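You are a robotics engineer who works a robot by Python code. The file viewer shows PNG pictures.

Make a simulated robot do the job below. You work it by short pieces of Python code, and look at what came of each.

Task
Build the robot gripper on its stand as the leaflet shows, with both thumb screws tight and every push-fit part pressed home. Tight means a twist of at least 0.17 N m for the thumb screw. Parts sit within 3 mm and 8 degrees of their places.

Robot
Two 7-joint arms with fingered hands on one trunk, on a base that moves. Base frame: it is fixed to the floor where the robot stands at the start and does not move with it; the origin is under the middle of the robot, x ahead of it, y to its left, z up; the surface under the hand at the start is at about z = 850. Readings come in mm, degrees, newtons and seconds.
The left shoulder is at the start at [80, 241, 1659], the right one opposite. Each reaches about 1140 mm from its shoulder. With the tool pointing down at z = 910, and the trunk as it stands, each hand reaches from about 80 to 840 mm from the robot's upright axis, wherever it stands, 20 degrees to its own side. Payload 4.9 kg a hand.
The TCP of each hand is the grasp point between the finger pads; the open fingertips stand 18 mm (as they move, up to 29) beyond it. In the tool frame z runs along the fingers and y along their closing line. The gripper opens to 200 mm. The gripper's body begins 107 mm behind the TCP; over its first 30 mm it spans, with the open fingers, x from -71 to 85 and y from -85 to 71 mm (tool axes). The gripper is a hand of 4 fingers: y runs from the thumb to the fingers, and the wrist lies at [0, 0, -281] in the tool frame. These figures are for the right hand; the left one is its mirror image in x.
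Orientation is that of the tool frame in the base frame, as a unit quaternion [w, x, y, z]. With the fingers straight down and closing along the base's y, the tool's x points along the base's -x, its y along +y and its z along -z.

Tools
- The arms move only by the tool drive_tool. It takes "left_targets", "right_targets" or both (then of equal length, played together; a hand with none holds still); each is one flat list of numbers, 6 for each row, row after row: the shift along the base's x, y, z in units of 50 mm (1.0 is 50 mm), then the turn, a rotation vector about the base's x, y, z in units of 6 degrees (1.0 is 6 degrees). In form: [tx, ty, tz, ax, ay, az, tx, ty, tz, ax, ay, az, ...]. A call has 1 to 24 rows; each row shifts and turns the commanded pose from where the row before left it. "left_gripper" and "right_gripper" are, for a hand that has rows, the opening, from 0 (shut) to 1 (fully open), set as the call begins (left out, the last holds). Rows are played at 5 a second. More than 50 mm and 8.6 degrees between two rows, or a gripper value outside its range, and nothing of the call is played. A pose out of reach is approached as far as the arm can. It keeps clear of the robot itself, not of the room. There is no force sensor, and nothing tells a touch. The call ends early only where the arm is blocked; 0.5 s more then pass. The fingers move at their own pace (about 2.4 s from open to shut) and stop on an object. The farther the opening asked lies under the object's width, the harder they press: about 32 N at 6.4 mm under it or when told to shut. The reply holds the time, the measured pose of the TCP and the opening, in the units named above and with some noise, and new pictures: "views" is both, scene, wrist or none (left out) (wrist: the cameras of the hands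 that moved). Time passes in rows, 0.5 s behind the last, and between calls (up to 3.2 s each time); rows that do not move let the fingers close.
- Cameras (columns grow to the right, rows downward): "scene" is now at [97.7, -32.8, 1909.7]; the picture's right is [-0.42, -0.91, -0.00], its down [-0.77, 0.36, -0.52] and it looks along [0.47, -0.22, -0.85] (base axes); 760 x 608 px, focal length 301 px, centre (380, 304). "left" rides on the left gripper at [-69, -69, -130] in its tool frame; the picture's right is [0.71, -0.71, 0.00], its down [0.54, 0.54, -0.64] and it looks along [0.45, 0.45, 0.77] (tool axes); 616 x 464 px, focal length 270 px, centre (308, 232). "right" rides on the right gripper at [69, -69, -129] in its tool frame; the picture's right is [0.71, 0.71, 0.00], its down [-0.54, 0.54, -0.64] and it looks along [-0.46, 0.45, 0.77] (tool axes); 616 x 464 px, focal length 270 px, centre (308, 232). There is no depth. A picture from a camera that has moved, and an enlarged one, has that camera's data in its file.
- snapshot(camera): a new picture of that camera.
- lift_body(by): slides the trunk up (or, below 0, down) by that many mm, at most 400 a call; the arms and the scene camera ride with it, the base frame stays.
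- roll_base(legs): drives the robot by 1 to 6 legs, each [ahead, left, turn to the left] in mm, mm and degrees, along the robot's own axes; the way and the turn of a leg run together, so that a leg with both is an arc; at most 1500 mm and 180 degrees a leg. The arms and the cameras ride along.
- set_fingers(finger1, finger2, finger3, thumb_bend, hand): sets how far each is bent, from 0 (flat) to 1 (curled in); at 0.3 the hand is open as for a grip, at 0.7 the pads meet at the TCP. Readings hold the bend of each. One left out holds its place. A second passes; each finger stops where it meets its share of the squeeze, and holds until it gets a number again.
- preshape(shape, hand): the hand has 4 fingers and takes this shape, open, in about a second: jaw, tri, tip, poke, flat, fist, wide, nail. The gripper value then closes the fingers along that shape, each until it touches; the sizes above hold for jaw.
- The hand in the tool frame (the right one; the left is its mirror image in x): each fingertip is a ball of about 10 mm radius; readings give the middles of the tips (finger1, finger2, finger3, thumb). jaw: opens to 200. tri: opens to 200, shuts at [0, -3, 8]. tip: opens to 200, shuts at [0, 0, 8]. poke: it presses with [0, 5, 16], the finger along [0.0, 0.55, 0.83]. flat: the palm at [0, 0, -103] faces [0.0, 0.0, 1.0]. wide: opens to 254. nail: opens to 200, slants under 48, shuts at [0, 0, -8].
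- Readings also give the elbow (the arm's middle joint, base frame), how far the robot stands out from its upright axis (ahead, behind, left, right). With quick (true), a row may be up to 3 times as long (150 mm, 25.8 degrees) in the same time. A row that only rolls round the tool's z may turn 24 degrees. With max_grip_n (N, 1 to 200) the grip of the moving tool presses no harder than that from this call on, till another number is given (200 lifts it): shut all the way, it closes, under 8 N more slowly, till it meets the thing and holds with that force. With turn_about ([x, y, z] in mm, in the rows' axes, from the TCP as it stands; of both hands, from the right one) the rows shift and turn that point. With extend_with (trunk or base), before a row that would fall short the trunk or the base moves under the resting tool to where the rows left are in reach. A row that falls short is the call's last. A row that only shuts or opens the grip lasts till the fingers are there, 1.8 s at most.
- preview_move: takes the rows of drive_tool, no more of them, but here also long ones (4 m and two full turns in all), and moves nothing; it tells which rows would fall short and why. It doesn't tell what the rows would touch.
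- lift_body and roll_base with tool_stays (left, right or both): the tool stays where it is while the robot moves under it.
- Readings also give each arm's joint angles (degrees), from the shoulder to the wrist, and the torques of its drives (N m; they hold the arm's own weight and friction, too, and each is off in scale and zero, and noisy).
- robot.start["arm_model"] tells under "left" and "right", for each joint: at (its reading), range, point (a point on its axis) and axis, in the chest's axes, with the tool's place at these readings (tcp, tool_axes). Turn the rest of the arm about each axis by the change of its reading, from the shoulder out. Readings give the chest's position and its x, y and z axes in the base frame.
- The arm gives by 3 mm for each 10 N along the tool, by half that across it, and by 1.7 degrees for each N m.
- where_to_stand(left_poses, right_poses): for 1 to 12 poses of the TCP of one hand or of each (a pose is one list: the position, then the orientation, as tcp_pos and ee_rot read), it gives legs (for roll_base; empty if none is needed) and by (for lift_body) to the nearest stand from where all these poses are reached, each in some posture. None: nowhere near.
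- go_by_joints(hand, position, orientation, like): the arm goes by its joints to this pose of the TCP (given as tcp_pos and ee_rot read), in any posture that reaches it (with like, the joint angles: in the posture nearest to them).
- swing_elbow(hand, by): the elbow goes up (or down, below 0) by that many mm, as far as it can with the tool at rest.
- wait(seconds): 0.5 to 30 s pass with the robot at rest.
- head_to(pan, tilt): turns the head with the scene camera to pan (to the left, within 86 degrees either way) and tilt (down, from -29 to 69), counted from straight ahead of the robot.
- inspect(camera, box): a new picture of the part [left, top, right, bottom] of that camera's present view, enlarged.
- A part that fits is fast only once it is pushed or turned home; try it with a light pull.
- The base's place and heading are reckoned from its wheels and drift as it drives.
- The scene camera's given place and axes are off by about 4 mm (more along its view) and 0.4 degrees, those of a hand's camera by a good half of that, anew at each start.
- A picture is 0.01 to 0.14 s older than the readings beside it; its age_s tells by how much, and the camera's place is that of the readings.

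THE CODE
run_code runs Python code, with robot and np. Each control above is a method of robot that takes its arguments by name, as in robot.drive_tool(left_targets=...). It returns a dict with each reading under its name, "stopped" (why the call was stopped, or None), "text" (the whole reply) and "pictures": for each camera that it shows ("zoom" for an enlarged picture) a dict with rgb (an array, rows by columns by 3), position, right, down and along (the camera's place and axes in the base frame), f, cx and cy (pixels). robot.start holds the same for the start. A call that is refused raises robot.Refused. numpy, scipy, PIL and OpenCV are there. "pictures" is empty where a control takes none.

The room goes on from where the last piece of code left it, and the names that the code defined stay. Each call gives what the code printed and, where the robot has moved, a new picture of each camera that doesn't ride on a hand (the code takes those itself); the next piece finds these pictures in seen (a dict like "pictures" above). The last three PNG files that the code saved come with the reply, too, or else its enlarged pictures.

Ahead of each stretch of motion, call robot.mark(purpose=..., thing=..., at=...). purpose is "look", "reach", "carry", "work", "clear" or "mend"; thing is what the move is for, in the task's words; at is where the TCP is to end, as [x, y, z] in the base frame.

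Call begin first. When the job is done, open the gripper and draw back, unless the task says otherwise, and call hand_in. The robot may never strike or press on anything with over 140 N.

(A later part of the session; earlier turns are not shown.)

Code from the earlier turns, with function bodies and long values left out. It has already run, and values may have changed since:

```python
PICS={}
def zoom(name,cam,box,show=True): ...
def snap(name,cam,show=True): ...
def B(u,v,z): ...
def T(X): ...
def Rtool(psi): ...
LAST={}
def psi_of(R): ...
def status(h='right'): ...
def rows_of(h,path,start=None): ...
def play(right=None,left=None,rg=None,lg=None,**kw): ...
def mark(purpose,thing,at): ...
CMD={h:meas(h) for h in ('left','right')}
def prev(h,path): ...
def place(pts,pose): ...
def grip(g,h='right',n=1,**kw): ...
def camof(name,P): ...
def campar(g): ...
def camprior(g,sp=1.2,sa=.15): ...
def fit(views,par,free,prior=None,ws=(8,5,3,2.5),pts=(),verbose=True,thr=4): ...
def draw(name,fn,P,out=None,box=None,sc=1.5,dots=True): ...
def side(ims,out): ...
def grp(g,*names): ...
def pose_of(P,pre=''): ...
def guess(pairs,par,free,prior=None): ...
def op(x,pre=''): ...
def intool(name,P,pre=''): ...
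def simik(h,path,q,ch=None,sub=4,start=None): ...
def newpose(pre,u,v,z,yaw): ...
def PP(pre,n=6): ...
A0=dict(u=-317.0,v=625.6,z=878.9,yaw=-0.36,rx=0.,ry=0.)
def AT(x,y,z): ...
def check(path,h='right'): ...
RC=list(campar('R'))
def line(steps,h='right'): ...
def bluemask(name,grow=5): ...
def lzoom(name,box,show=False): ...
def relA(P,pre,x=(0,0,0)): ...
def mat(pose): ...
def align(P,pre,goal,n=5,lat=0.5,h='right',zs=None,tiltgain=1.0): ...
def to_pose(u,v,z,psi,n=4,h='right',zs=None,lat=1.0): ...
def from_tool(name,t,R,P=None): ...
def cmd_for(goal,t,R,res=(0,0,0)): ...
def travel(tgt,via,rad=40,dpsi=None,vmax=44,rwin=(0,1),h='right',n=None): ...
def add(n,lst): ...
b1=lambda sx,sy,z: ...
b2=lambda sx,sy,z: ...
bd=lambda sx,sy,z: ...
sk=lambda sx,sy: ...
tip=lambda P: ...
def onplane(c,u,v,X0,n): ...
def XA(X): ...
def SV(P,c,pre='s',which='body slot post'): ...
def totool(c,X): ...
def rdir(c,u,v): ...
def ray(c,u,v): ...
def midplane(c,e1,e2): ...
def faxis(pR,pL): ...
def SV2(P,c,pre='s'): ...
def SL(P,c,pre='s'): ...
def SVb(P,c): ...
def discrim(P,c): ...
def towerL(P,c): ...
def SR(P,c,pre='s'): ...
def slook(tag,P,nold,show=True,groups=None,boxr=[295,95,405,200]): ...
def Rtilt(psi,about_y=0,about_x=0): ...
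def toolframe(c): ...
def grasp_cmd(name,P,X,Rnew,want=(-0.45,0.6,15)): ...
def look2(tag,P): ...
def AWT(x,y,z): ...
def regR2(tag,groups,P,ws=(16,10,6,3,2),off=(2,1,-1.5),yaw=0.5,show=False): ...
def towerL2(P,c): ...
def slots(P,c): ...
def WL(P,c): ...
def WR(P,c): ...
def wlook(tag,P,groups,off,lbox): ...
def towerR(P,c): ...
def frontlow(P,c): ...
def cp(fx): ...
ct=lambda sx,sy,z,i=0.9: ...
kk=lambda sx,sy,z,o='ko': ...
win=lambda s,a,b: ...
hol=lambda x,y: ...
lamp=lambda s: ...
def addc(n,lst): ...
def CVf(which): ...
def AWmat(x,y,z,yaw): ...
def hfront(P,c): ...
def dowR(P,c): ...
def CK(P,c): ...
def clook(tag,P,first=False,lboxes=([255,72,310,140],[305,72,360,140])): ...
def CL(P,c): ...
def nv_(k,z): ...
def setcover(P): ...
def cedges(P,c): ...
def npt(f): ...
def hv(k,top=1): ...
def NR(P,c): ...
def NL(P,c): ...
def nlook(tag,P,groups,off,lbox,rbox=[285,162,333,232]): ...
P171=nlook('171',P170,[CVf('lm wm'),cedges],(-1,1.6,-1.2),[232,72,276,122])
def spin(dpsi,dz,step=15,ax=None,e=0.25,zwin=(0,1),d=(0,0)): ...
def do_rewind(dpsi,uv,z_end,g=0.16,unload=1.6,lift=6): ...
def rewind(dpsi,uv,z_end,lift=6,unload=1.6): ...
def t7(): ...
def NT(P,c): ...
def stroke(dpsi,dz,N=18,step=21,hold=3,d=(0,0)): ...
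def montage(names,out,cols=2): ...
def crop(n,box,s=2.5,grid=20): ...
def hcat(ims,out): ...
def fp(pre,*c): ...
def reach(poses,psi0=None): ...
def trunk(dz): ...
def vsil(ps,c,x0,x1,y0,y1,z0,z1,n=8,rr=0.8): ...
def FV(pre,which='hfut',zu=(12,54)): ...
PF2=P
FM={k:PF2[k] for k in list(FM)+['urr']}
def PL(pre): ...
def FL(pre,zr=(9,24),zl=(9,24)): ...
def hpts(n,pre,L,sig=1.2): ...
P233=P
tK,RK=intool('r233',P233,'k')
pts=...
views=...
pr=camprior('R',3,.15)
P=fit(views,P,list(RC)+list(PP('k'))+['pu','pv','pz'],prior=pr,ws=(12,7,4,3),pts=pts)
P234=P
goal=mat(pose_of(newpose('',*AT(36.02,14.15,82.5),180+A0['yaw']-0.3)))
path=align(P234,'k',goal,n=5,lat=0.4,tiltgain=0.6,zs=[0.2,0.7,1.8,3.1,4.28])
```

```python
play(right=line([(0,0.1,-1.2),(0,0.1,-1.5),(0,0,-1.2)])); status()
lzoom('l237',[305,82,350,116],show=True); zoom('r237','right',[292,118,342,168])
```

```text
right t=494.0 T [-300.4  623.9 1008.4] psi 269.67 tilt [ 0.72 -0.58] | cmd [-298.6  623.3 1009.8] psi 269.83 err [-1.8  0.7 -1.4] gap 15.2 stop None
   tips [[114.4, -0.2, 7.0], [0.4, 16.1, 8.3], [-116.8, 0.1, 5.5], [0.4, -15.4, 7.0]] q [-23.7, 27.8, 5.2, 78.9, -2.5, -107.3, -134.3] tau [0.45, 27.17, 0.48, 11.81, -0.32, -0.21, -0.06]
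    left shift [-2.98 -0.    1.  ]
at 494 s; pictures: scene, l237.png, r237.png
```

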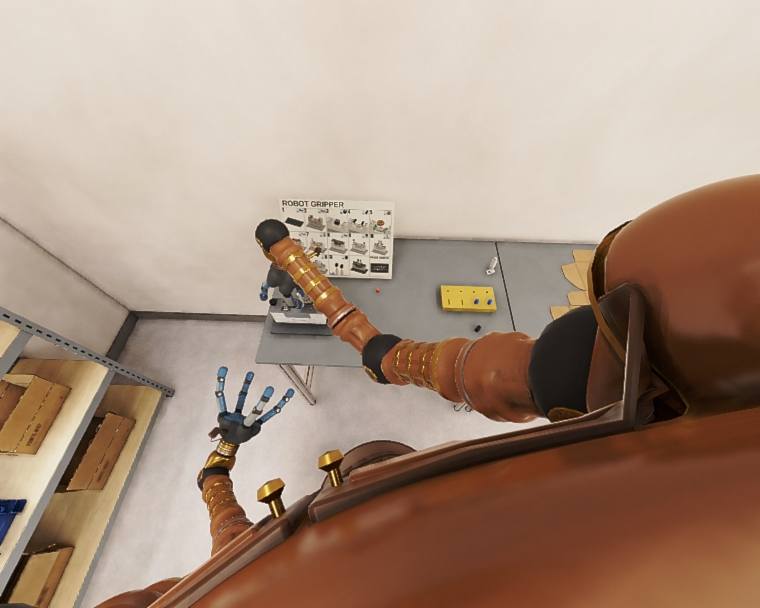

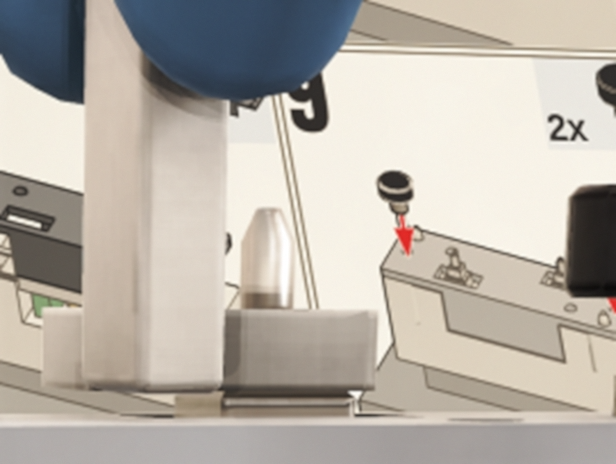

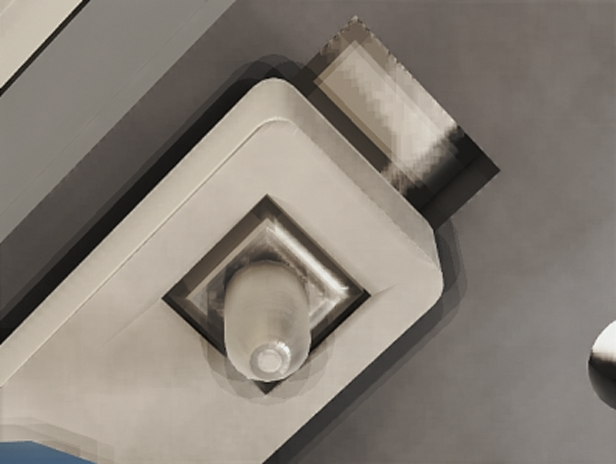

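```python
play(right=line([(0,0,-0.6),(0,0,-0.6)])); status()
lzoom('l238a',[305,82,350,116],show=True)
mark('clear','finger',(-298.6,623.3,1010))
play(right=line([(0,0,0.6),(0,0,0.3),(0,0,0)]),rg=0.17); status()
lzoom('l238',[290,40,370,120],show=True); zoom('r238','right',[270,115,360,265])
```

```text
right t=494.8 T [-300.6  623.8 1007.9] psi 269.67 tilt [ 0.72 -0.58] | cmd [-298.6  623.3 1008.6] psi 269.83 err [-1.9  0.6 -0.7] gap 15.4 stop None
   tips [[114.4, -0.2, 7.0], [0.4, 16.1, 8.3], [-116.8, 0.1, 5.5], [0.4, -15.4, 7.0]] q [-23.7, 27.8, 5.2, 78.8, -2.5, -107.1, -134.3] tau [0.86, 26.09, 0.48, 10.64, -0.37, -0.25, -0.05]
    left shift [-2.95  0.19  1.  ]
right t=496.6 T [-300.2  624.  1008.8] psi 269.67 tilt [ 0.72 -0.58] | cmd [-298.6  623.3 1009.5] psi 269.83 err [-1.6  0.7 -0.7] gap 33.3 stop None
   tips [[143.3, -0.4, -12.4], [0.4, 26.7, 8.1], [-146.5, -0.2, -12.3], [-0.4, -27.1, 8.3]] q [-23.7, 27.8, 5.2, 78.8, -2.5, -107.1, -134.3] tau [0.06, 27.47, 0.22, 11.69, -0.22, -0.15, -0.03]
    left shift [-2.91 -0.02  1.  ]
at 497 s; pictures: scene, l238a.png, l238.png, r238.png
```

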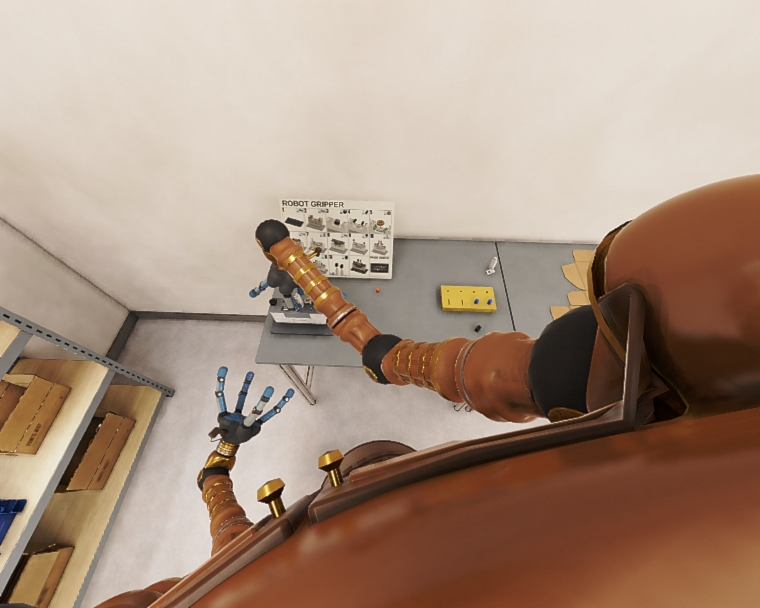

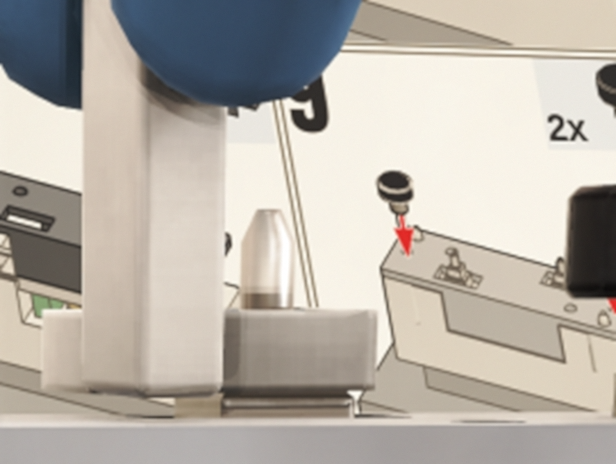

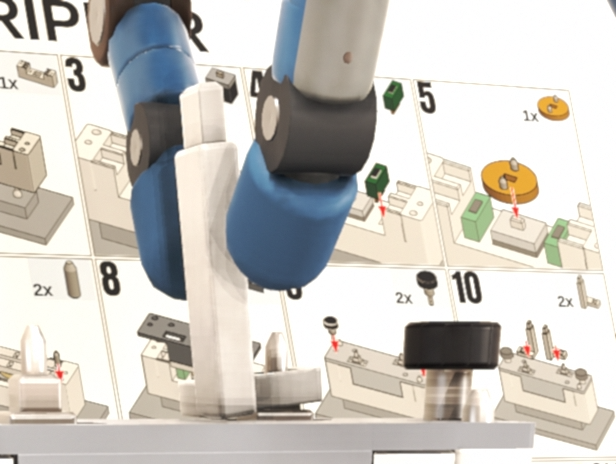

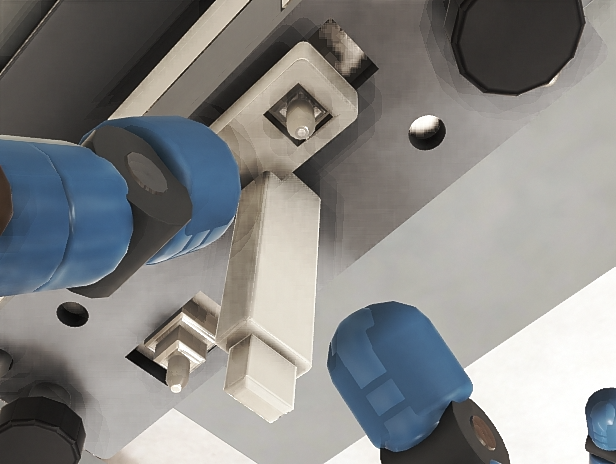

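```python
grp('R','r238'); bluemask('r238',3); bluemask('l238',3); P=dict(P234); P.update(newpose('k',*AT(36,14,77.6),180+A0['yaw']))
pts=[('r238',272,424,fp('k','tx1','ty1','tz'),2),('r238',223,390,fp('k','tx1','ty0','tz'),2),('r238',298,84,fp('k','-hh','-hh','ft'),2),('r238',298,147,fp('k','hh','hh','ft'),2),('r238',427,132.5,cp((50,-13.54,6.06)),1),('r238',72,314,cp((-50,13.54,6.06)),1),('l238',203,84,op((19.2,13.5,68.5),'k'),3)]
pr=camprior('R',3,.15); pr.update(kz=(P['kz'],.5),ku=(P['ku'],.7),kv=(P['kv'],.7))
P=guess([p[:4] for p in pts],P,list(RC[:3])+list(PP('k')),pr)
P=fit([('r238',CVf('lp lm')),('r238',FV('k','hut',(18,52))),('l238',FV('k','u',(10,22)))],P,list(RC)+list(PP('k')),prior=pr,ws=(7,4,3),pts=pts)
print(relA(P,'k'),relA(P,'k',(19.2,13.5,68.5)),relA(P,'k',(24,22,0))); side([draw('r238',FV('k'),P,sc=1),draw('l238',FV('k'),P,sc=1)],'a238')
pre=line([(1,0,5),(4,0,9),(12,0,11),(24,1,9)]); c=CMD['right']; CMD['right']=pre[-1]
path=travel((B(416.6,891.3,985),Rtool(117.2)),via=[(-170,650,1044),(0,720,1012),(300,850,995)],rad=60,vmax=44,rwin=(0.1,0.95)); CMD['right']=c
check(pre+path); print(np.array([np.r_[T(p),psi_of(R)] for p,R in pre+path]).round(0)); print(prev('right',pre+path))
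```

```text
guess {'R_x': 0.55, 'R_y': 0.97, 'R_z': -1.43, 'ku': -281.25, 'kv': 639.34, 'kz': 957.58, 'kyaw': 180.57, 'krx': 0.48, 'kry': 5.83} rms 0.52
R_x=0.26(0.52), R_y=0.48(0.41), R_z=-1.70(0.39), R_a=0.08(0.13), R_b=-0.06(0.14), R_c=0.07(0.08), ku=-281.02(0.10), kv=639.49(0.16), kz=957.03(0.30), kyaw=179.75(0.28), krx=-0.68(0.30), kry=6.45(0.33)
    ['r238 32/32 med 0.21', 'r238 59/59 med 0.50', 'l238 20/20 med 0.25']
[35.89 14.12 78.13] [  9.16  -0.25 143.88] [12.11 -7.92 75.17]
rows 27 q end [ 28.  47.  42.  50. -29. -89. -59.] min margin [ 79.  77. 105.  48. 135.   0.  33.] max step 6.8 leaf 30.0
[[-298.  623. 1014.  270.]
 [-294.  623. 1023.  270.]
 [-282.  623. 1034.  270.]
 [-258.  624. 1043.  270.]
 [-250.  627. 1044.  270.]
 [-235.  631. 1044.  270.]
 [-215.  637. 1044.  267.]
 [-187.  646. 1042.  260.]
 [-154.  658. 1039.  251.]
 [-118.  672. 1034.  243.]
 [ -82.  686. 1027.  235.]
 [ -46.  701. 1021.  227.]
 [ -10.  716. 1015.  219.]
 [  26.  731. 1012.  211.]
 [  62.  747. 1009.  202.]
 [  98.  762. 1006.  194.]
 [ 134.  778. 1004.  186.]
 [ 170.  794. 1002.  178.]
 [ 206.  809. 1000.  170.]
 [ 242.  825.  998.  161.]
 [ 278.  840.  996.  153.]
 [ 314.  854.  993.  145.]
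 [ 348.  867.  991.  137.]
 [ 374.  876.  989.  129.]
 [ 395.  884.  987.  121.]
 [ 409.  889.  986.  117.]
 [ 417.  891.  985.  117.]]
every row is in reach
at 497 s; pictures: scene, a238.png
```

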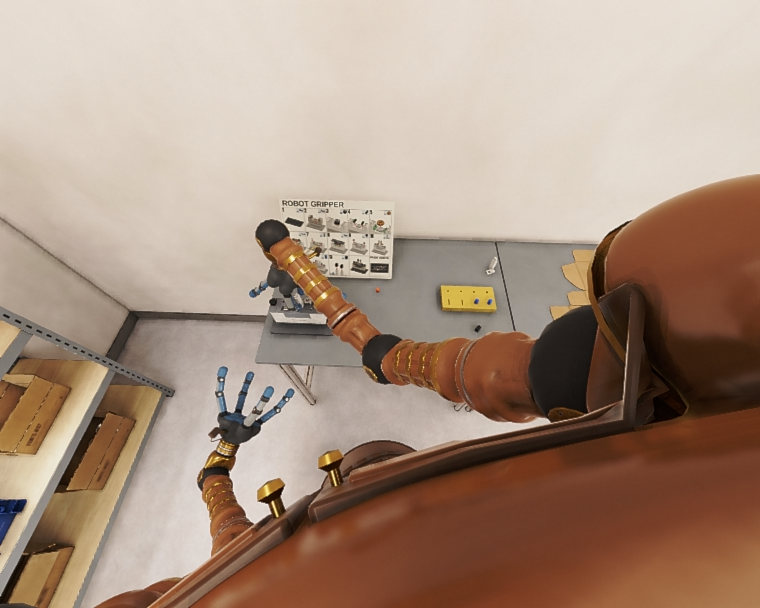

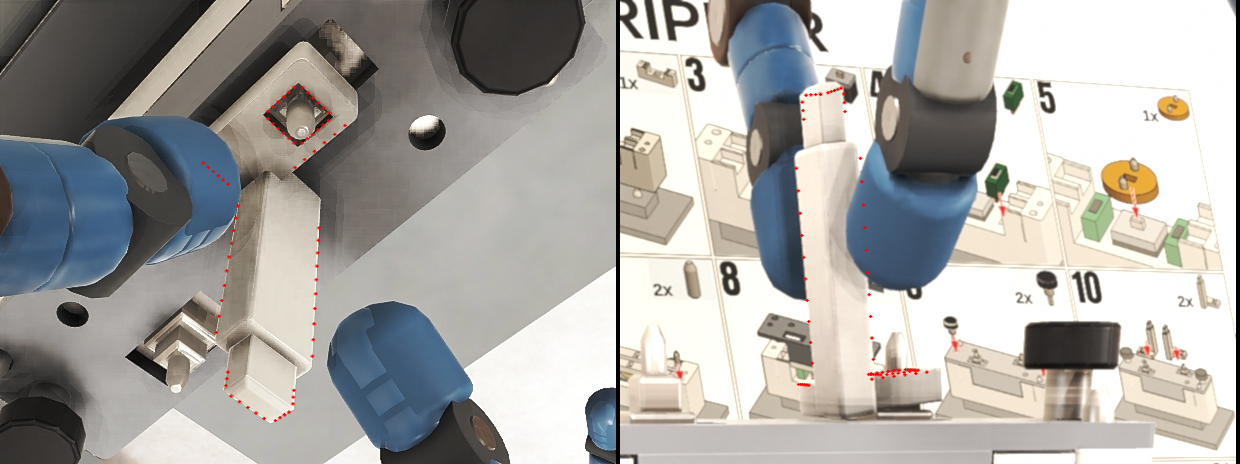

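```python
c=CMD['right']
path=travel((B(416.6,891.3,980),Rtool(117.2)),via=[(-285,623.3,1024),(-230,630,1030),(-100,685,1014),(0,725,1000),(300,850,990)],rad=30,vmax=44,rwin=(0.13,0.96),n=24)
check(path); a=np.array([np.r_[T(p),psi_of(R)] for p,R in path]); print(a.round(0)[:9], np.linalg.norm(np.diff(a[:,:3],axis=0),axis=1).max(), np.abs((np.diff(a[:,3])+180)%360-180).max()); print(prev('right',path))
```

```text
rows 24 q end [ 29.  47.  42.  49. -29. -88. -59.] min margin [ 78.  77. 105.  47. 135.   2.  35.] max step 6.8 leaf 22.2
[[-293.  623. 1015.  270.]
 [-280.  624. 1022.  270.]
 [-259.  626. 1027.  270.]
 [-232.  632. 1028.  266.]
 [-199.  643. 1026.  258.]
 [-162.  659. 1022.  250.]
 [-126.  674. 1017.  242.]
 [ -89.  689. 1012.  234.]
 [ -53.  704. 1007.  226.]] 39.93038060387803 8.035461275016985
every row is in reach
at 497 s; pictures: scene
```

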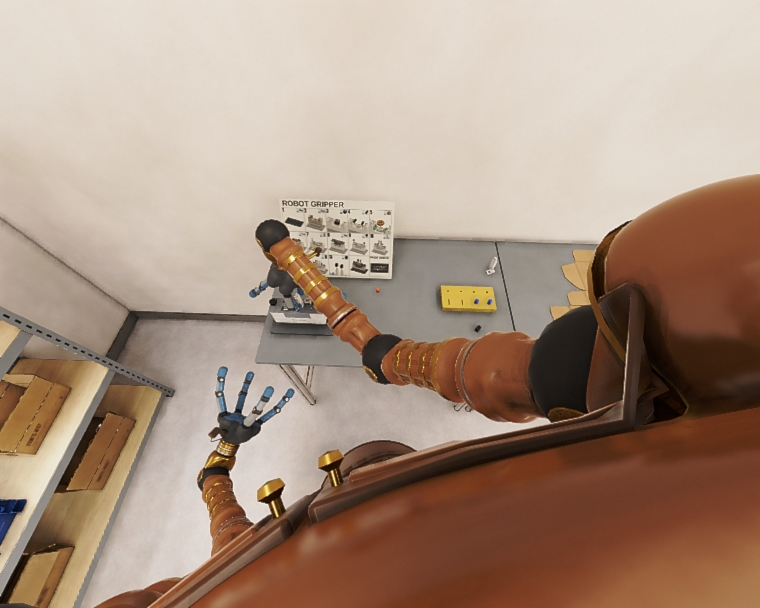

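```python
path=travel((B(416.6,891.3,950),Rtool(117.2)),via=[(-285,623.3,1024),(-230,630,1030),(-100,680,1014),(0,715,1000),(300,845,985),(405,886,975)],rad=30,vmax=44,rwin=(0.13,0.96),n=24)
down=[(path[-1][0]+np.array([0,0,-10.*k]),path[-1][1]) for k in range(1,6)]
check(path); check(path+down)
print(robot.preview_move(right_targets=rows_of('right',path[2::3]+down))['text'][:300])
mark('reach','finger',(416.6,891.3,900)); play(right=path); status()
zoom('r240','right',[270,85,360,215]); snap('r240f','right')
```

```text
rows 24 q end [ 30.  48.  42.  44. -30. -84. -58.] min margin [ 77.  76. 105.  42. 134.   2.  35.] max step 7.2 leaf 26.2
rows 29 q end [ 35.  50.  41.  30. -31. -74. -55.] min margin [ 72.  74. 105.  28. 133.   2.  35.] max step 7.2 leaf 26.2
every row is in reach
right fingertips at the last pose, as now bent (base frame): [[606.0, -630.0, 910.0], [632.0, -774.0, 890.0], [607.0, -920.0, 912.0], [579.0, -774.0, 890.0]]
right t=501.9 T [416.6 892.6 946.1] psi 117.00 tilt [0.07 0.22] | cmd [416.6 891.3 950. ] psi 117.20 err [-0.   1.3 -3.9] gap 33.3 stop None
   tips [[145.8, 1.0, -13.1], [0.4, 26.7, 8.1], [-146.5, -0.2, -12.3], [-0.4, -27.1, 8.3]] q [30.4, 47.0, 40.8, 44.5, -28.5, -84.1, -57.8] tau [-0.32, 33.74, -4.52, 9.81, -0.32, -0.18, 0.01]
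at 502 s; pictures: scene, r240.png, r240f.png
```

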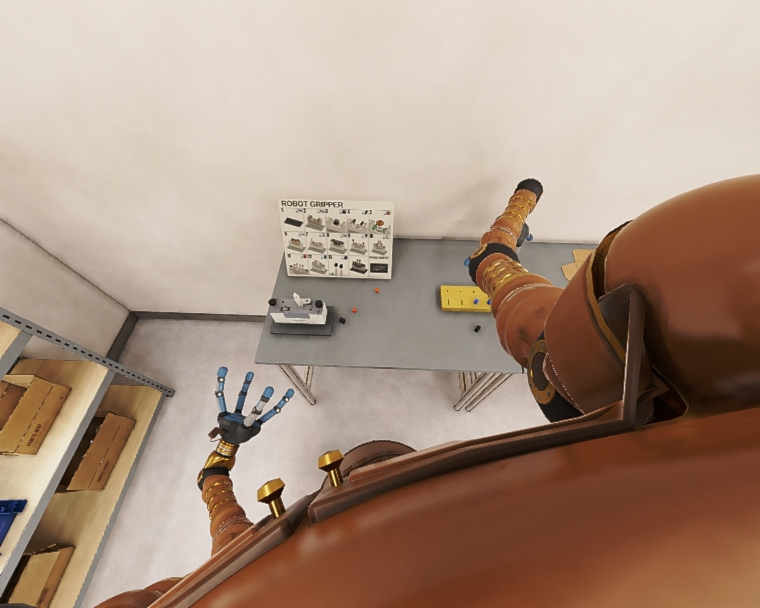

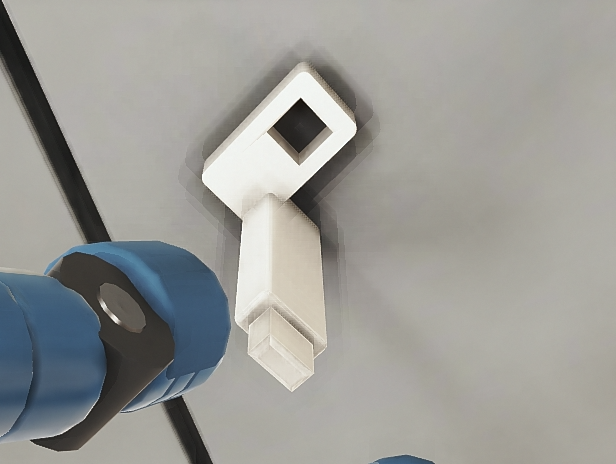

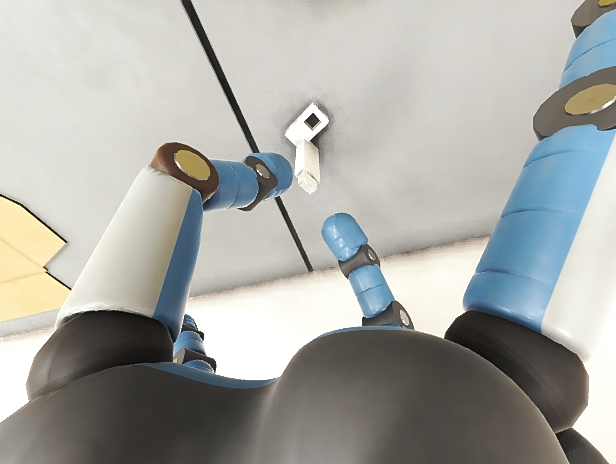

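```python
P=dict(FM); P.update({k:PF2[k] for k in PP('j')}); bluemask('r240',3)
pts=hpts('r240','j',[(301,97),(267,133),(299,165),(333,131)])+[('r240',292,392,fp('j','tx1','ty1','tz'),1.5),('r240',271,307,fp('j','tx0','ty0','uz'),1.5)]
P=guess([p[:4] for p in pts],P,['ju','jv','jyaw','jz'],{'jz':(846.7,2)})
P=fit([('r240',FV('j',zu=(18,52)))],P,['ju','jv','jyaw','jz'],prior={'jz':(846.7,2)},ws=(5,3),pts=pts)
X=place((18.6,13.4,41),pose_of(P,'j')); print(totool(PICS['r240'],X).round(2))
g=grasp_cmd('r240',P,X,Rtool(P['jyaw']+90),want=(-0.4,-0.2,12.3)); print(g)
path=to_pose(g[0],g[1],g[2],P['jyaw']+90,n=7,lat=0.5); play(right=path); status()
zoom('r241','right',[270,115,360,265],show=False); bluemask('r241',3)
P=fit([('r241',FV('j',zu=(18,52)))],P,['ju','jv','jz','jyaw'],prior={'jz':(846.7,2),'jyaw':(P['jyaw'],.4)},ws=(16,10,6,4,3)); side([draw('r241',FV('j'),P,sc=1.3)],'a241')
print(totool(camof('r241',P),place((18.6,13.4,41),pose_of(P,'j'))).round(2)); P241=P
```

```text
guess {'ju': 404.82, 'jv': 869.48, 'jyaw': 26.92, 'jz': 846.59} rms 0.52
ju=404.80(0.07), jv=869.51(0.14), jyaw=26.79(0.16), jz=846.84(0.34)
    ['r240 71/71 med 0.18']
[ 1.13 -2.08 60.11]
[416.1104633  889.03781922 902.22833959]
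right t=504.8 T [414.9 888.7 901.6] psi 116.51 tilt [-0.14 -0.07] | cmd [416.1 889.  902.2] psi 116.79 err [-1.3 -0.3 -0.6] gap 33.3 stop None
   tips [[145.8, 1.0, -13.1], [0.4, 26.7, 8.1], [-146.5, -0.2, -12.3], [-0.4, -27.1, 8.3]] q [33.7, 48.2, 39.7, 34.2, -29.2, -76.7, -54.8] tau [0.28, 33.63, -3.29, 9.75, -0.16, -0.24, -0.08]
ju=404.95(0.07), jv=869.58(0.14), jz=846.67(0.24), jyaw=26.72(0.17)
    ['r241 64/71 med 0.21']
[-2.63 -0.68 14.59]
at 505 s; pictures: scene, a241.png
```

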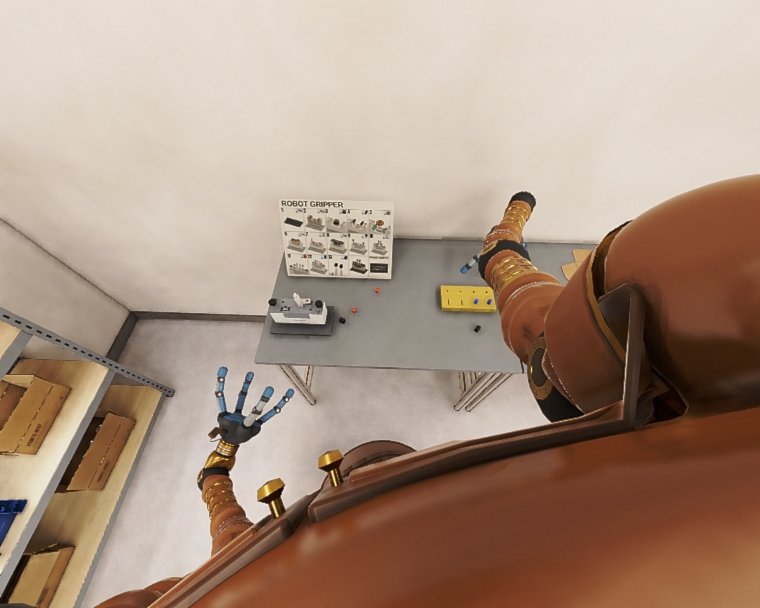

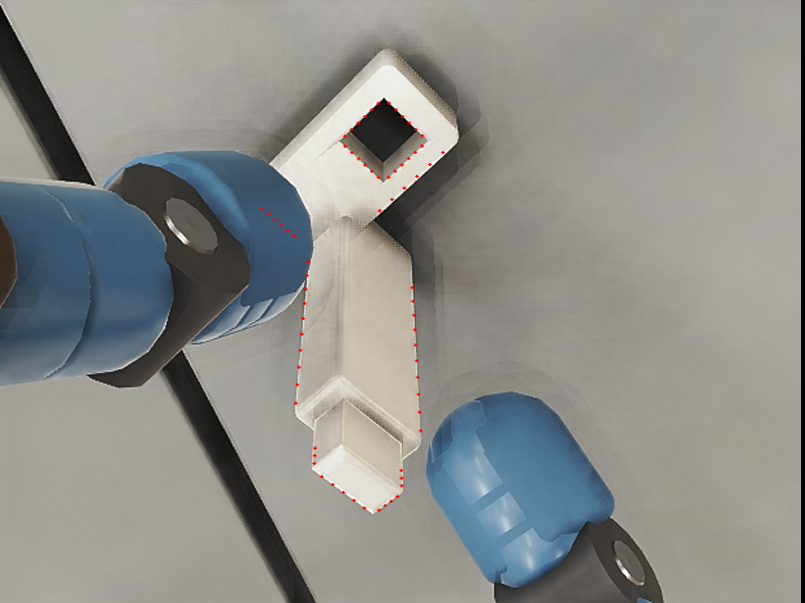

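```python
play(right=line([(0.9,0.35,-0.8),(0.8,0.3,-0.8)])); status()
zoom('r242','right',[270,115,360,265],show=False); bluemask('r242',3)
P=fit([('r242',FV('j',zu=(18,52)))],P241,['ju','jv','jz','jyaw'],prior={'jz':(846.7,2),'jyaw':(P['jyaw'],.4)},ws=(16,10,6,4,3))
w=totool(camof('r242',P),place((18.6,13.4,41),pose_of(P,'j'))); print(w.round(2))
if abs(w[0]+0.4)<1.0:
    grip(0,n=3,max_grip_n=10); status()
    zoom('r243','right',[270,115,360,265],show=False); bluemask('r243',3)
    P=fit([('r243',FV('j',zu=(18,52)))],P,PP('j'),prior={'jz':(P['jz'],.5),'jrx':(0,2),'jry':(0,2)},ws=(14,8,5,3)); side([draw('r243',FV('j'),P,sc=1.3)],'a243')
    tJ,RJ=intool('r243',P,'j'); print(tJ.round(2),RJ.round(3)); P243=P
```

```text
right t=505.4 T [415.8 890.8 899.4] psi 116.51 tilt [-0.18 -0.18] | cmd [417.8 889.7 900.6] psi 116.79 err [-2.   1.1 -1.2] gap 33.3 stop None
   tips [[145.8, 1.0, -13.1], [0.4, 26.7, 8.1], [-146.5, -0.2, -12.3], [-0.4, -27.1, 8.3]] q [34.3, 48.7, 39.5, 32.7, -29.4, -76.0, -54.6] tau [0.05, 33.79, -3.55, 9.41, -0.24, -0.23, -0.03]
ju=406.20(0.07), jv=869.49(0.14), jz=847.44(0.23), jyaw=26.73(0.16)
    ['r242 65/71 med 0.23']
[-1.45 -0.44 12.36]
at 505 s; pictures: scene, 1220_zoom.png
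```

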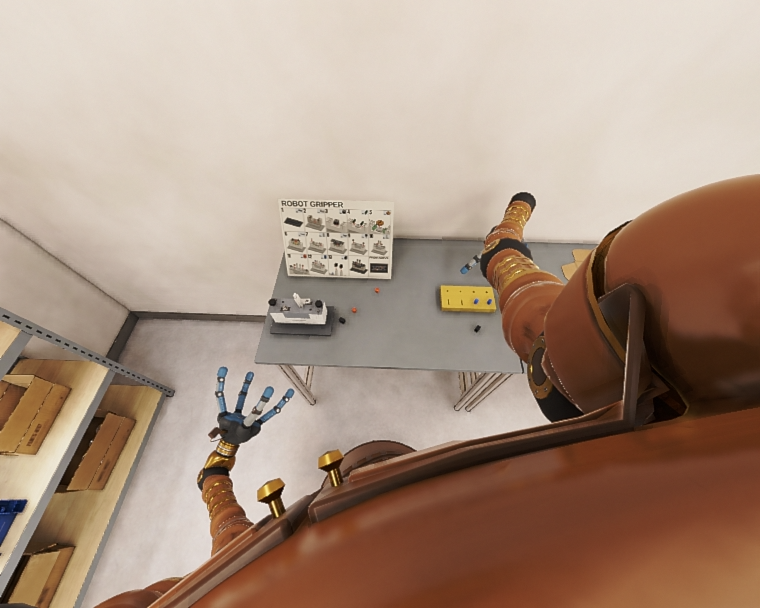

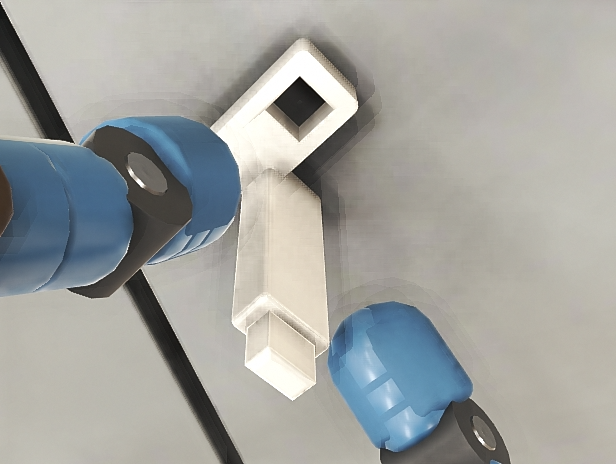

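```python
grip(0,n=3,max_grip_n=10); status()
zoom('r243','right',[270,115,360,265],show=False); bluemask('r243',3)
P=fit([('r243',FV('j',zu=(18,52)))],P,PP('j'),prior={'jz':(P['jz'],.5),'jrx':(0,2),'jry':(0,2)},ws=(14,8,5,3)); side([draw('r243',FV('j'),P,sc=1.3)],'a243')
tJ,RJ=intool('r243',P,'j'); print(tJ.round(2),RJ.round(3)); P243=P
goal=mat(pose_of(newpose('',*AWT(-36,-13.5,100.5),-0.5)))
tgt=cmd_for(goal,tJ,RJ); print(T(tgt[0]),psi_of(tgt[1]),tgt[1][:,2])
```

```text
right t=507.3 T [415.8 891.  899.3] psi 116.51 tilt [-0.07 -0.22] | cmd [417.8 889.7 900.6] psi 116.79 err [-2.   1.3 -1.3] gap 13.4 stop None
   tips [[128.2, 0.5, 1.3], [0.2, 17.0, 8.5], [-129.4, -0.1, 0.3], [0.4, -15.4, 8.2]] q [34.3, 48.7, 39.5, 32.7, -29.4, -76.0, -54.6] tau [0.12, 34.13, -3.57, 9.22, -0.21, -0.19, -0.03]
ju=405.61(0.08), jv=870.97(0.16), jz=847.86(0.41), jyaw=27.84(0.33), jrx=0.52(0.26), jry=0.09(0.28)
    ['r243 51/71 med 0.25']
[ 16.79 -12.49  52.97] [[-1.     0.023  0.002]
 [ 0.023  1.    -0.011]
 [-0.002 -0.011 -1.   ]]
[-335.62233316  623.72617415 1032.20639829] 88.18547310213476 [-0.00849099  0.00678466 -0.99994093]
at 507 s; pictures: scene, a243.png
```

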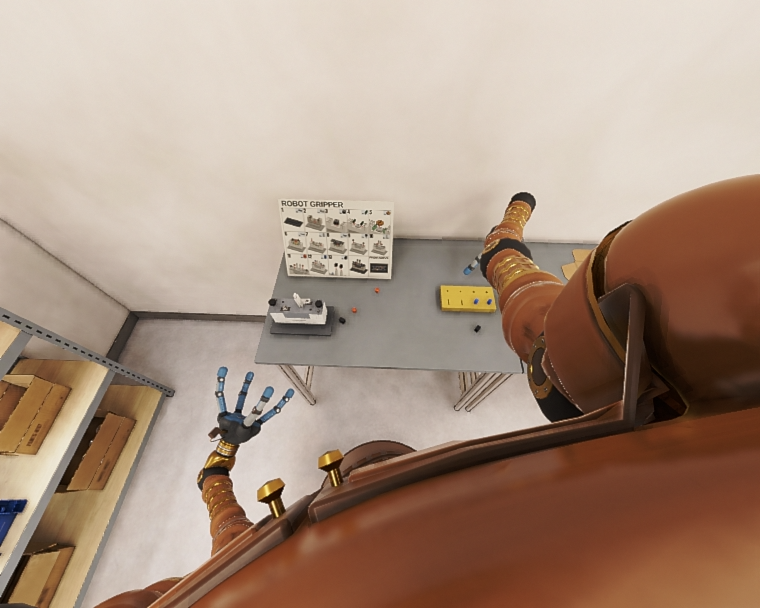

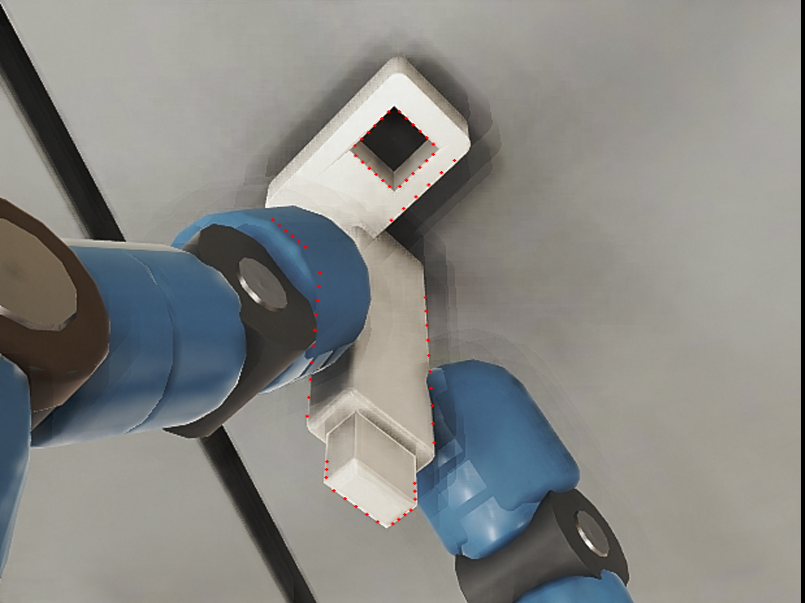

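```python
pre=line([(0,0,4),(0,0,10)]); c=CMD['right']; CMD['right']=pre[-1]
path=travel(tgt,via=[(405,884,960),(200,800,990),(-100,735,1008),(-333,722,1034),(-335.6,660,1037)],rad=35,vmax=44,rwin=(0.05,0.7)); CMD['right']=c
check(pre+path); print(np.array([np.r_[T(p),psi_of(R)] for p,R in path]).round(0)[-10:])
qs=simik('right',pre+path,LAST['right_joint angles']); print(qs[:,5].min())
full=pre+path
if qs[:,5].min()>-114 :
    mark('carry','finger',tuple(T(tgt[0])))
    if len(full)>24:
        play(right=line([(0,0,4),(0,0,10),(0,0,10),(0,0,4)])); path=travel(tgt,via=[(405,884,960),(200,800,990),(-100,735,1008),(-333,722,1034),(-335.6,660,1037)],rad=35,n=24,rwin=(0.05,0.7)); check(path)
        a=np.array([T(p) for p,R in path]); print(np.linalg.norm(np.diff(a,axis=0),axis=1).max(),a[-7:].round(0))
    else: play(right=full); path=None
    status()
    zoom('r244','right',[270,115,360,265])
```

```text
rows 28 q end [ -48.   38.   44.   75.  -26. -104.   34.] min margin [ 59.  76. 100.  32. 135.   8. 116.] max step 6.9 leaf 87.2
[[-146.  732. 1013.   89.]
 [-188.  730. 1018.   88.]
 [-231.  728. 1023.   88.]
 [-273.  725. 1027.   88.]
 [-313.  721. 1032.   88.]
 [-334.  696. 1035.   88.]
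 [-335.  668. 1036.   88.]
 [-335.  647. 1035.   88.]
 [-336.  632. 1033.   88.]
 [-336.  624. 1032.   88.]]
-106.82731764259107
rows 24 q end [ -48.   38.   43.   75.  -25. -104.   34.] min margin [ 59.  78. 100.  42. 136.   8. 115.] max step 6.6 leaf 87.1
45.488404506938224 [[-254.  726. 1025.]
 [-299.  724. 1030.]
 [-331.  706. 1035.]
 [-335.  674. 1036.]
 [-335.  650. 1035.]
 [-336.  633. 1033.]
 [-336.  624. 1032.]]
right t=508.5 T [415.4 889.  926.8] psi 116.51 tilt [-0.14 -0.07] | cmd [417.8 889.7 928.6] psi 116.79 err [-2.4 -0.7 -1.8] gap 13.4 stop None
   tips [[127.0, -0.3, 1.2], [0.2, 17.0, 8.5], [-126.8, -0.6, 2.4], [0.4, -15.4, 8.2]] q [31.8, 47.2, 39.8, 40.6, -28.2, -81.4, -56.2] tau [0.63, 33.4, -4.34, 9.64, -0.31, -0.22, 0.0]
at 509 s; pictures: scene, r244.png
```

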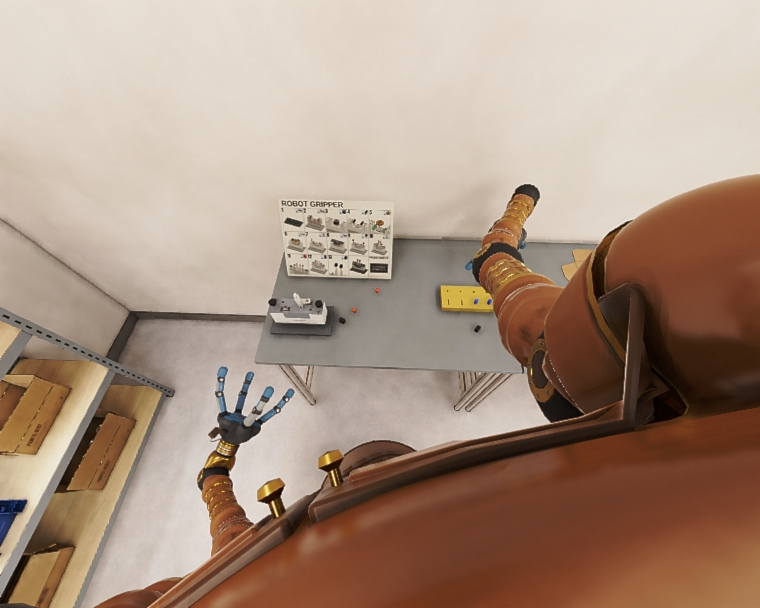

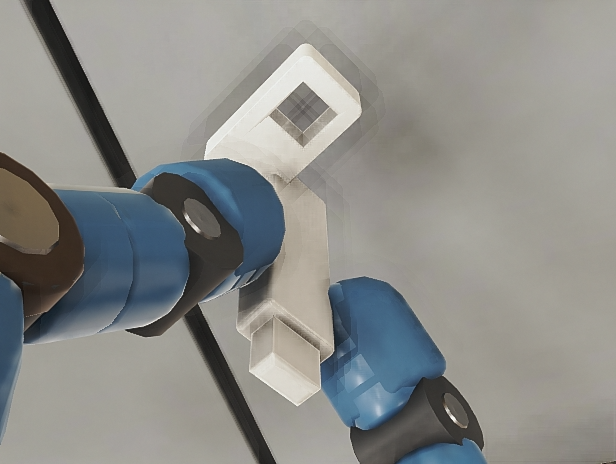

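```python
path=travel(tgt,via=[(405,884,960),(200,800,990),(-100,737,1008),(-341,730,1035),(-338,660,1038)],rad=30,n=24,rwin=(0.05,0.7)); a=np.array([T(p) for p,R in path]); print(np.linalg.norm(np.diff(a,axis=0),axis=1).max(),a[-7:].round(0))
play(right=path); status()
snap('r245','right',show=False); zoom('r245z','right',[255,105,375,285]); zoom('r245h','right',[292,118,342,168]); lzoom('l245',[262,82,312,116],show=True)
```

```text
46.2720519377339 [[-266.  732. 1027.]
 [-311.  731. 1032.]
 [-339.  707. 1036.]
 [-339.  675. 1037.]
 [-337.  650. 1036.]
 [-336.  633. 1034.]
 [-336.  624. 1032.]]
right t=514.5 T [-338.1  623.  1031.8] psi 88.18 tilt [-0.17 -0.7 ] | cmd [-335.6  623.7 1032.2] psi 88.19 err [-2.5 -0.7 -0.4] gap 13.4 stop None
   tips [[127.0, -0.3, 1.2], [0.2, 17.0, 8.5], [-126.8, -0.6, 2.4], [0.4, -15.4, 8.2]] q [-49.5, 38.8, 46.6, 75.3, -27.3, -103.0, 32.3] tau [0.34, 28.33, -6.41, 10.57, -0.08, -0.21, -0.05]
    left shift [-3.05 -0.22  1.  ]
at 514 s; pictures: scene, r245z.png, r245h.png, l245.png
```

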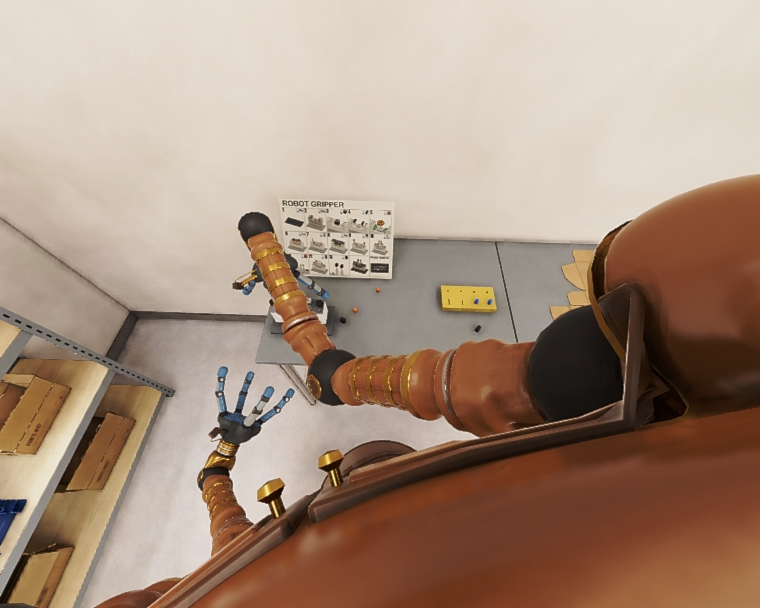

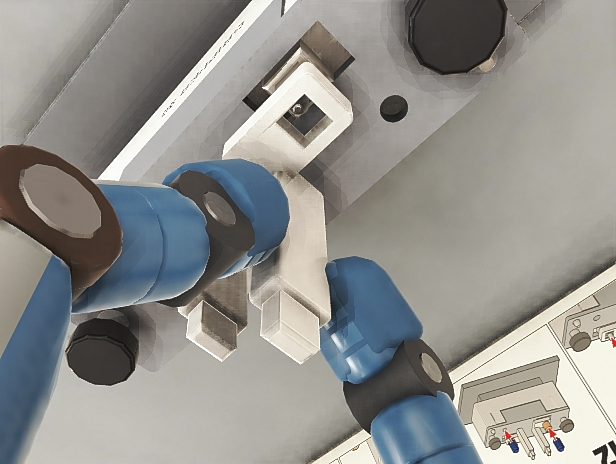

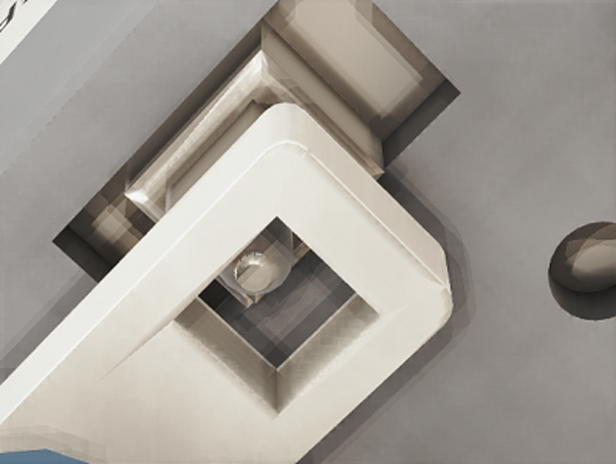

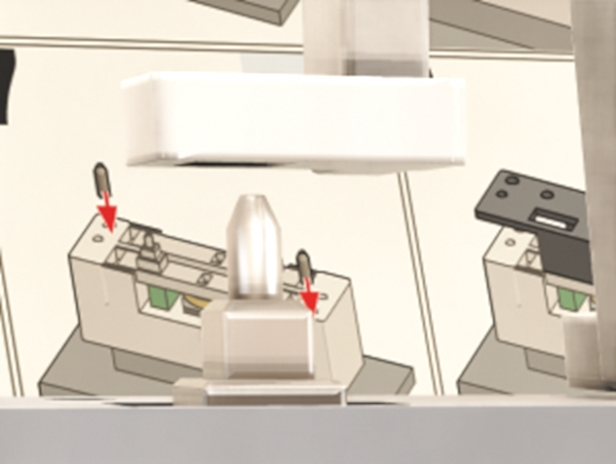

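```python
P=setcover(P171); P.update(FM); P.update(campar('R')); grp('R','r245','r245z','r245h'); bluemask('r245z',3)
t=AT(-36,-13.5,77.4); P.update(newpose('p',*t,A0['yaw'])); P['R_c']=0.14
cpts=[('r245z',394,108.5,cp((-50,13.54,6.06)),1),('r245h',460,93,cp((-51.92,-5.82,6.06)),1.5),('r245h',52,241,cp((-20.14,-21.24,6.06)),1.5)]
P=guess([p[:4] for p in cpts],P,RC[:3],camprior('R',3,.15))
P.update(zip(PP('j'),from_tool('r245h',tJ,RJ,P)))
pts=hpts('r245h','j',[(277,216),(174,320),(277,417),(381,317),(277,371)])+[('r245h',253,271,op((0,0,17.3),'p'),1.2),('l245',252,195,op((0,0,17.3),'p'),1.5)]+cpts
pr=camprior('R',3,.15); pr['R_c']=(0.14,.2); pr.update(pz=(P['pz'],.4),pv=(P['pv'],.5))
views=[('r245z',CVf('lm')),('r245z',FV('j','ut',(18,52))),('r245h',FV('j','hf')),('l245',FL('j',(9,14))),('l245',PL('p'))]
P=fit(views,P,list(RC)+list(PP('j'))+['pu','pv','pz'],prior=pr,ws=(20,12,7,4,3),pts=pts)
print('hole',relA(P,'j'),'post',relA(P,'p'),'top',relA(P,'j',(0,0,60)),'yaw',P['jyaw']-A0['yaw'])
side([draw('r245z',lambda P,c:CVf('lm wm')(P,c)+FV('j')(P,c),P,sc=1),draw('l245',lambda P,c:FL('j')(P,c)+PL('p')(P,c),P,sc=1)],'a245'); P245=P
```

```text
guess {'R_x': 0.4, 'R_y': -4.77, 'R_z': -1.45} rms 0.43
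R_x=1.30(0.53), R_y=-4.39(0.51), R_z=-2.75(0.31), R_a=-0.17(0.13), R_b=0.08(0.13), R_c=0.05(0.14), ju=-354.74(0.07), jv=613.83(0.11), jz=975.95(0.06), jyaw=-0.15(0.20), jrx=-0.04(0.24), jry=-0.29(0.21), pu=-353.23(0.05), pv=612.88(0.14), pz=956.36(0.13)
    ['r245z 16/16 med 0.34', 'r245z 20/35 med 0.23', 'r245h 24/36 med 0.27', 'l245 16/28 med 0.57', 'l245 16/18 med 0.29']
hole [-37.67 -12.01  97.05] post [-36.15 -12.95  77.46] top [-37.97 -11.97 157.05] yaw 0.20664343923367146
at 514 s; pictures: a245.png
```

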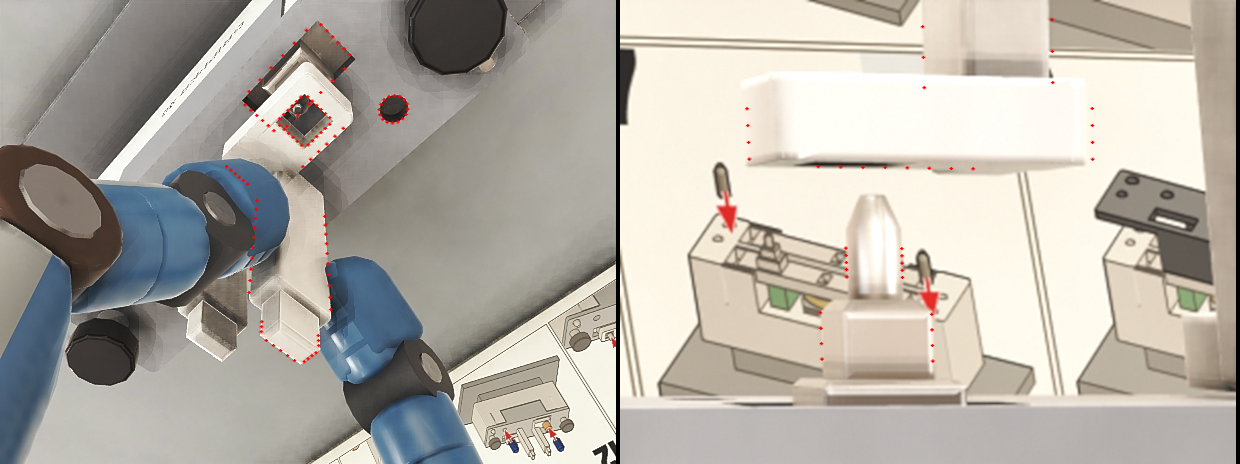

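```python
mark('work','finger',(-334.3,622.8,1012))
goal=mat(pose_of(newpose('',*AT(-36.3,-12.95,86.9),A0['yaw'])))
path=align(P245,'j',goal,n=5,lat=0.4,tiltgain=0.5,zs=[0.5,1.8,4.5,7.8,10.15]); play(right=path); status()
zoom('r246z','right',[255,105,375,285],show=False); zoom('r246h','right',[292,118,342,168]); lzoom('l246',[262,82,312,116],show=True)
```

```text
align d [  1.36  -0.95 -10.15] rot [ 0.02  0.14 -0.21]
right t=515.7 T [-336.4  623.3 1020.8] psi 87.83 tilt [-0.02 -0.67] | cmd [-334.1  622.7 1022. ] psi 87.98 err [-2.3  0.7 -1.2] gap 13.4 stop None
   tips [[127.0, -0.3, 1.2], [0.2, 17.0, 8.5], [-126.8, -0.6, 2.4], [0.4, -15.4, 8.2]] q [-49.6, 38.3, 46.8, 74.7, -27.0, -102.0, 33.0] tau [-0.14, 27.43, -6.28, 10.67, -0.02, -0.13, 0.01]
    left shift [-2.94 -0.2   1.  ]
at 516 s; pictures: scene, r246h.png, l246.png
```

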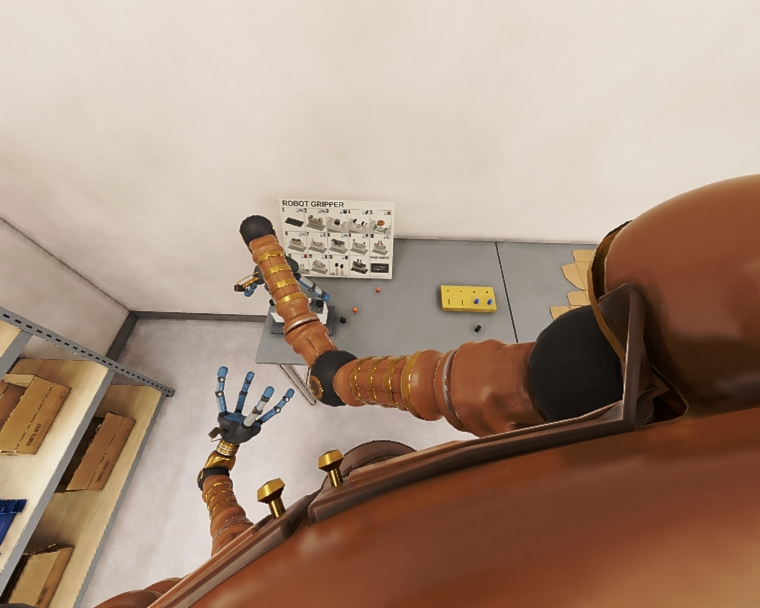

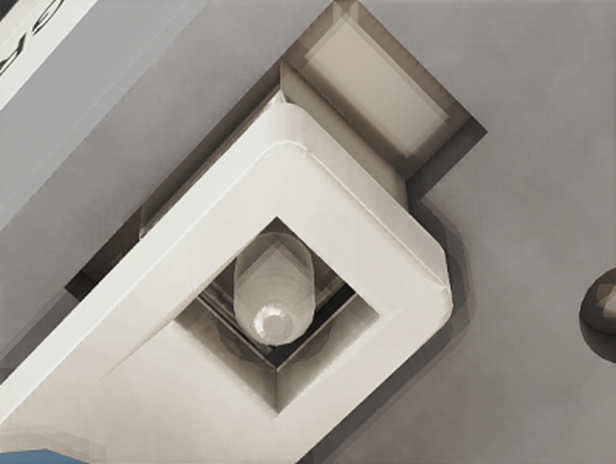

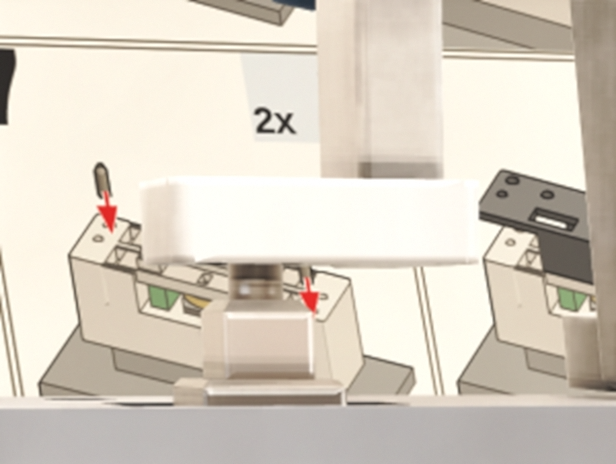

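```python
play(right=line([(0.05,-0.1,-1.2),(0.05,-0.1,-1.6),(0,0,-1.6),(0,0,-1.6)])); status()
lzoom('l247a',[262,82,312,116],show=True)
tq=LAST['right_joint torques']
if tq[3]>10.0 and tq[1]>26.6:
    play(right=line([(0,0,-1.5),(0,0,-1.6),(0,0,-1.2),(0,0,-0.7)])); status()
zoom('r247h','right',[292,118,342,168]); lzoom('l247',[262,82,312,116],show=True)
```

```text
right t=516.8 T [-335.9  623.  1013.3] psi 87.83 tilt [-0.02 -0.67] | cmd [-334.   622.5 1016. ] psi 87.98 err [-1.9  0.5 -2.7] gap 13.4 stop None
   tips [[127.0, -0.3, 1.2], [0.2, 17.0, 8.5], [-126.8, -0.6, 2.4], [0.4, -15.4, 8.2]] q [-49.5, 38.1, 46.8, 74.0, -26.8, -101.4, 33.2] tau [-0.45, 27.55, -6.17, 10.85, 0.0, -0.14, -0.03]
    left shift [-2.62 -0.62  1.  ]
right t=518.2 T [-335.3  623.4 1009.6] psi 87.83 tilt [-0.02 -0.67] | cmd [-334.   622.5 1011. ] psi 87.98 err [-1.3  0.9 -1.4] gap 13.4 stop None
   tips [[127.0, -0.3, 1.2], [0.2, 17.0, 8.5], [-126.8, -0.6, 2.4], [0.4, -15.4, 8.2]] q [-49.4, 37.9, 46.8, 73.6, -26.6, -100.8, 33.3] tau [0.33, 28.12, -6.47, 10.09, -0.01, -0.13, -0.03]
    left shift [-2.73 -0.21  1.  ]
at 518 s; pictures: scene, l247a.png, r247h.png, l247.png
```

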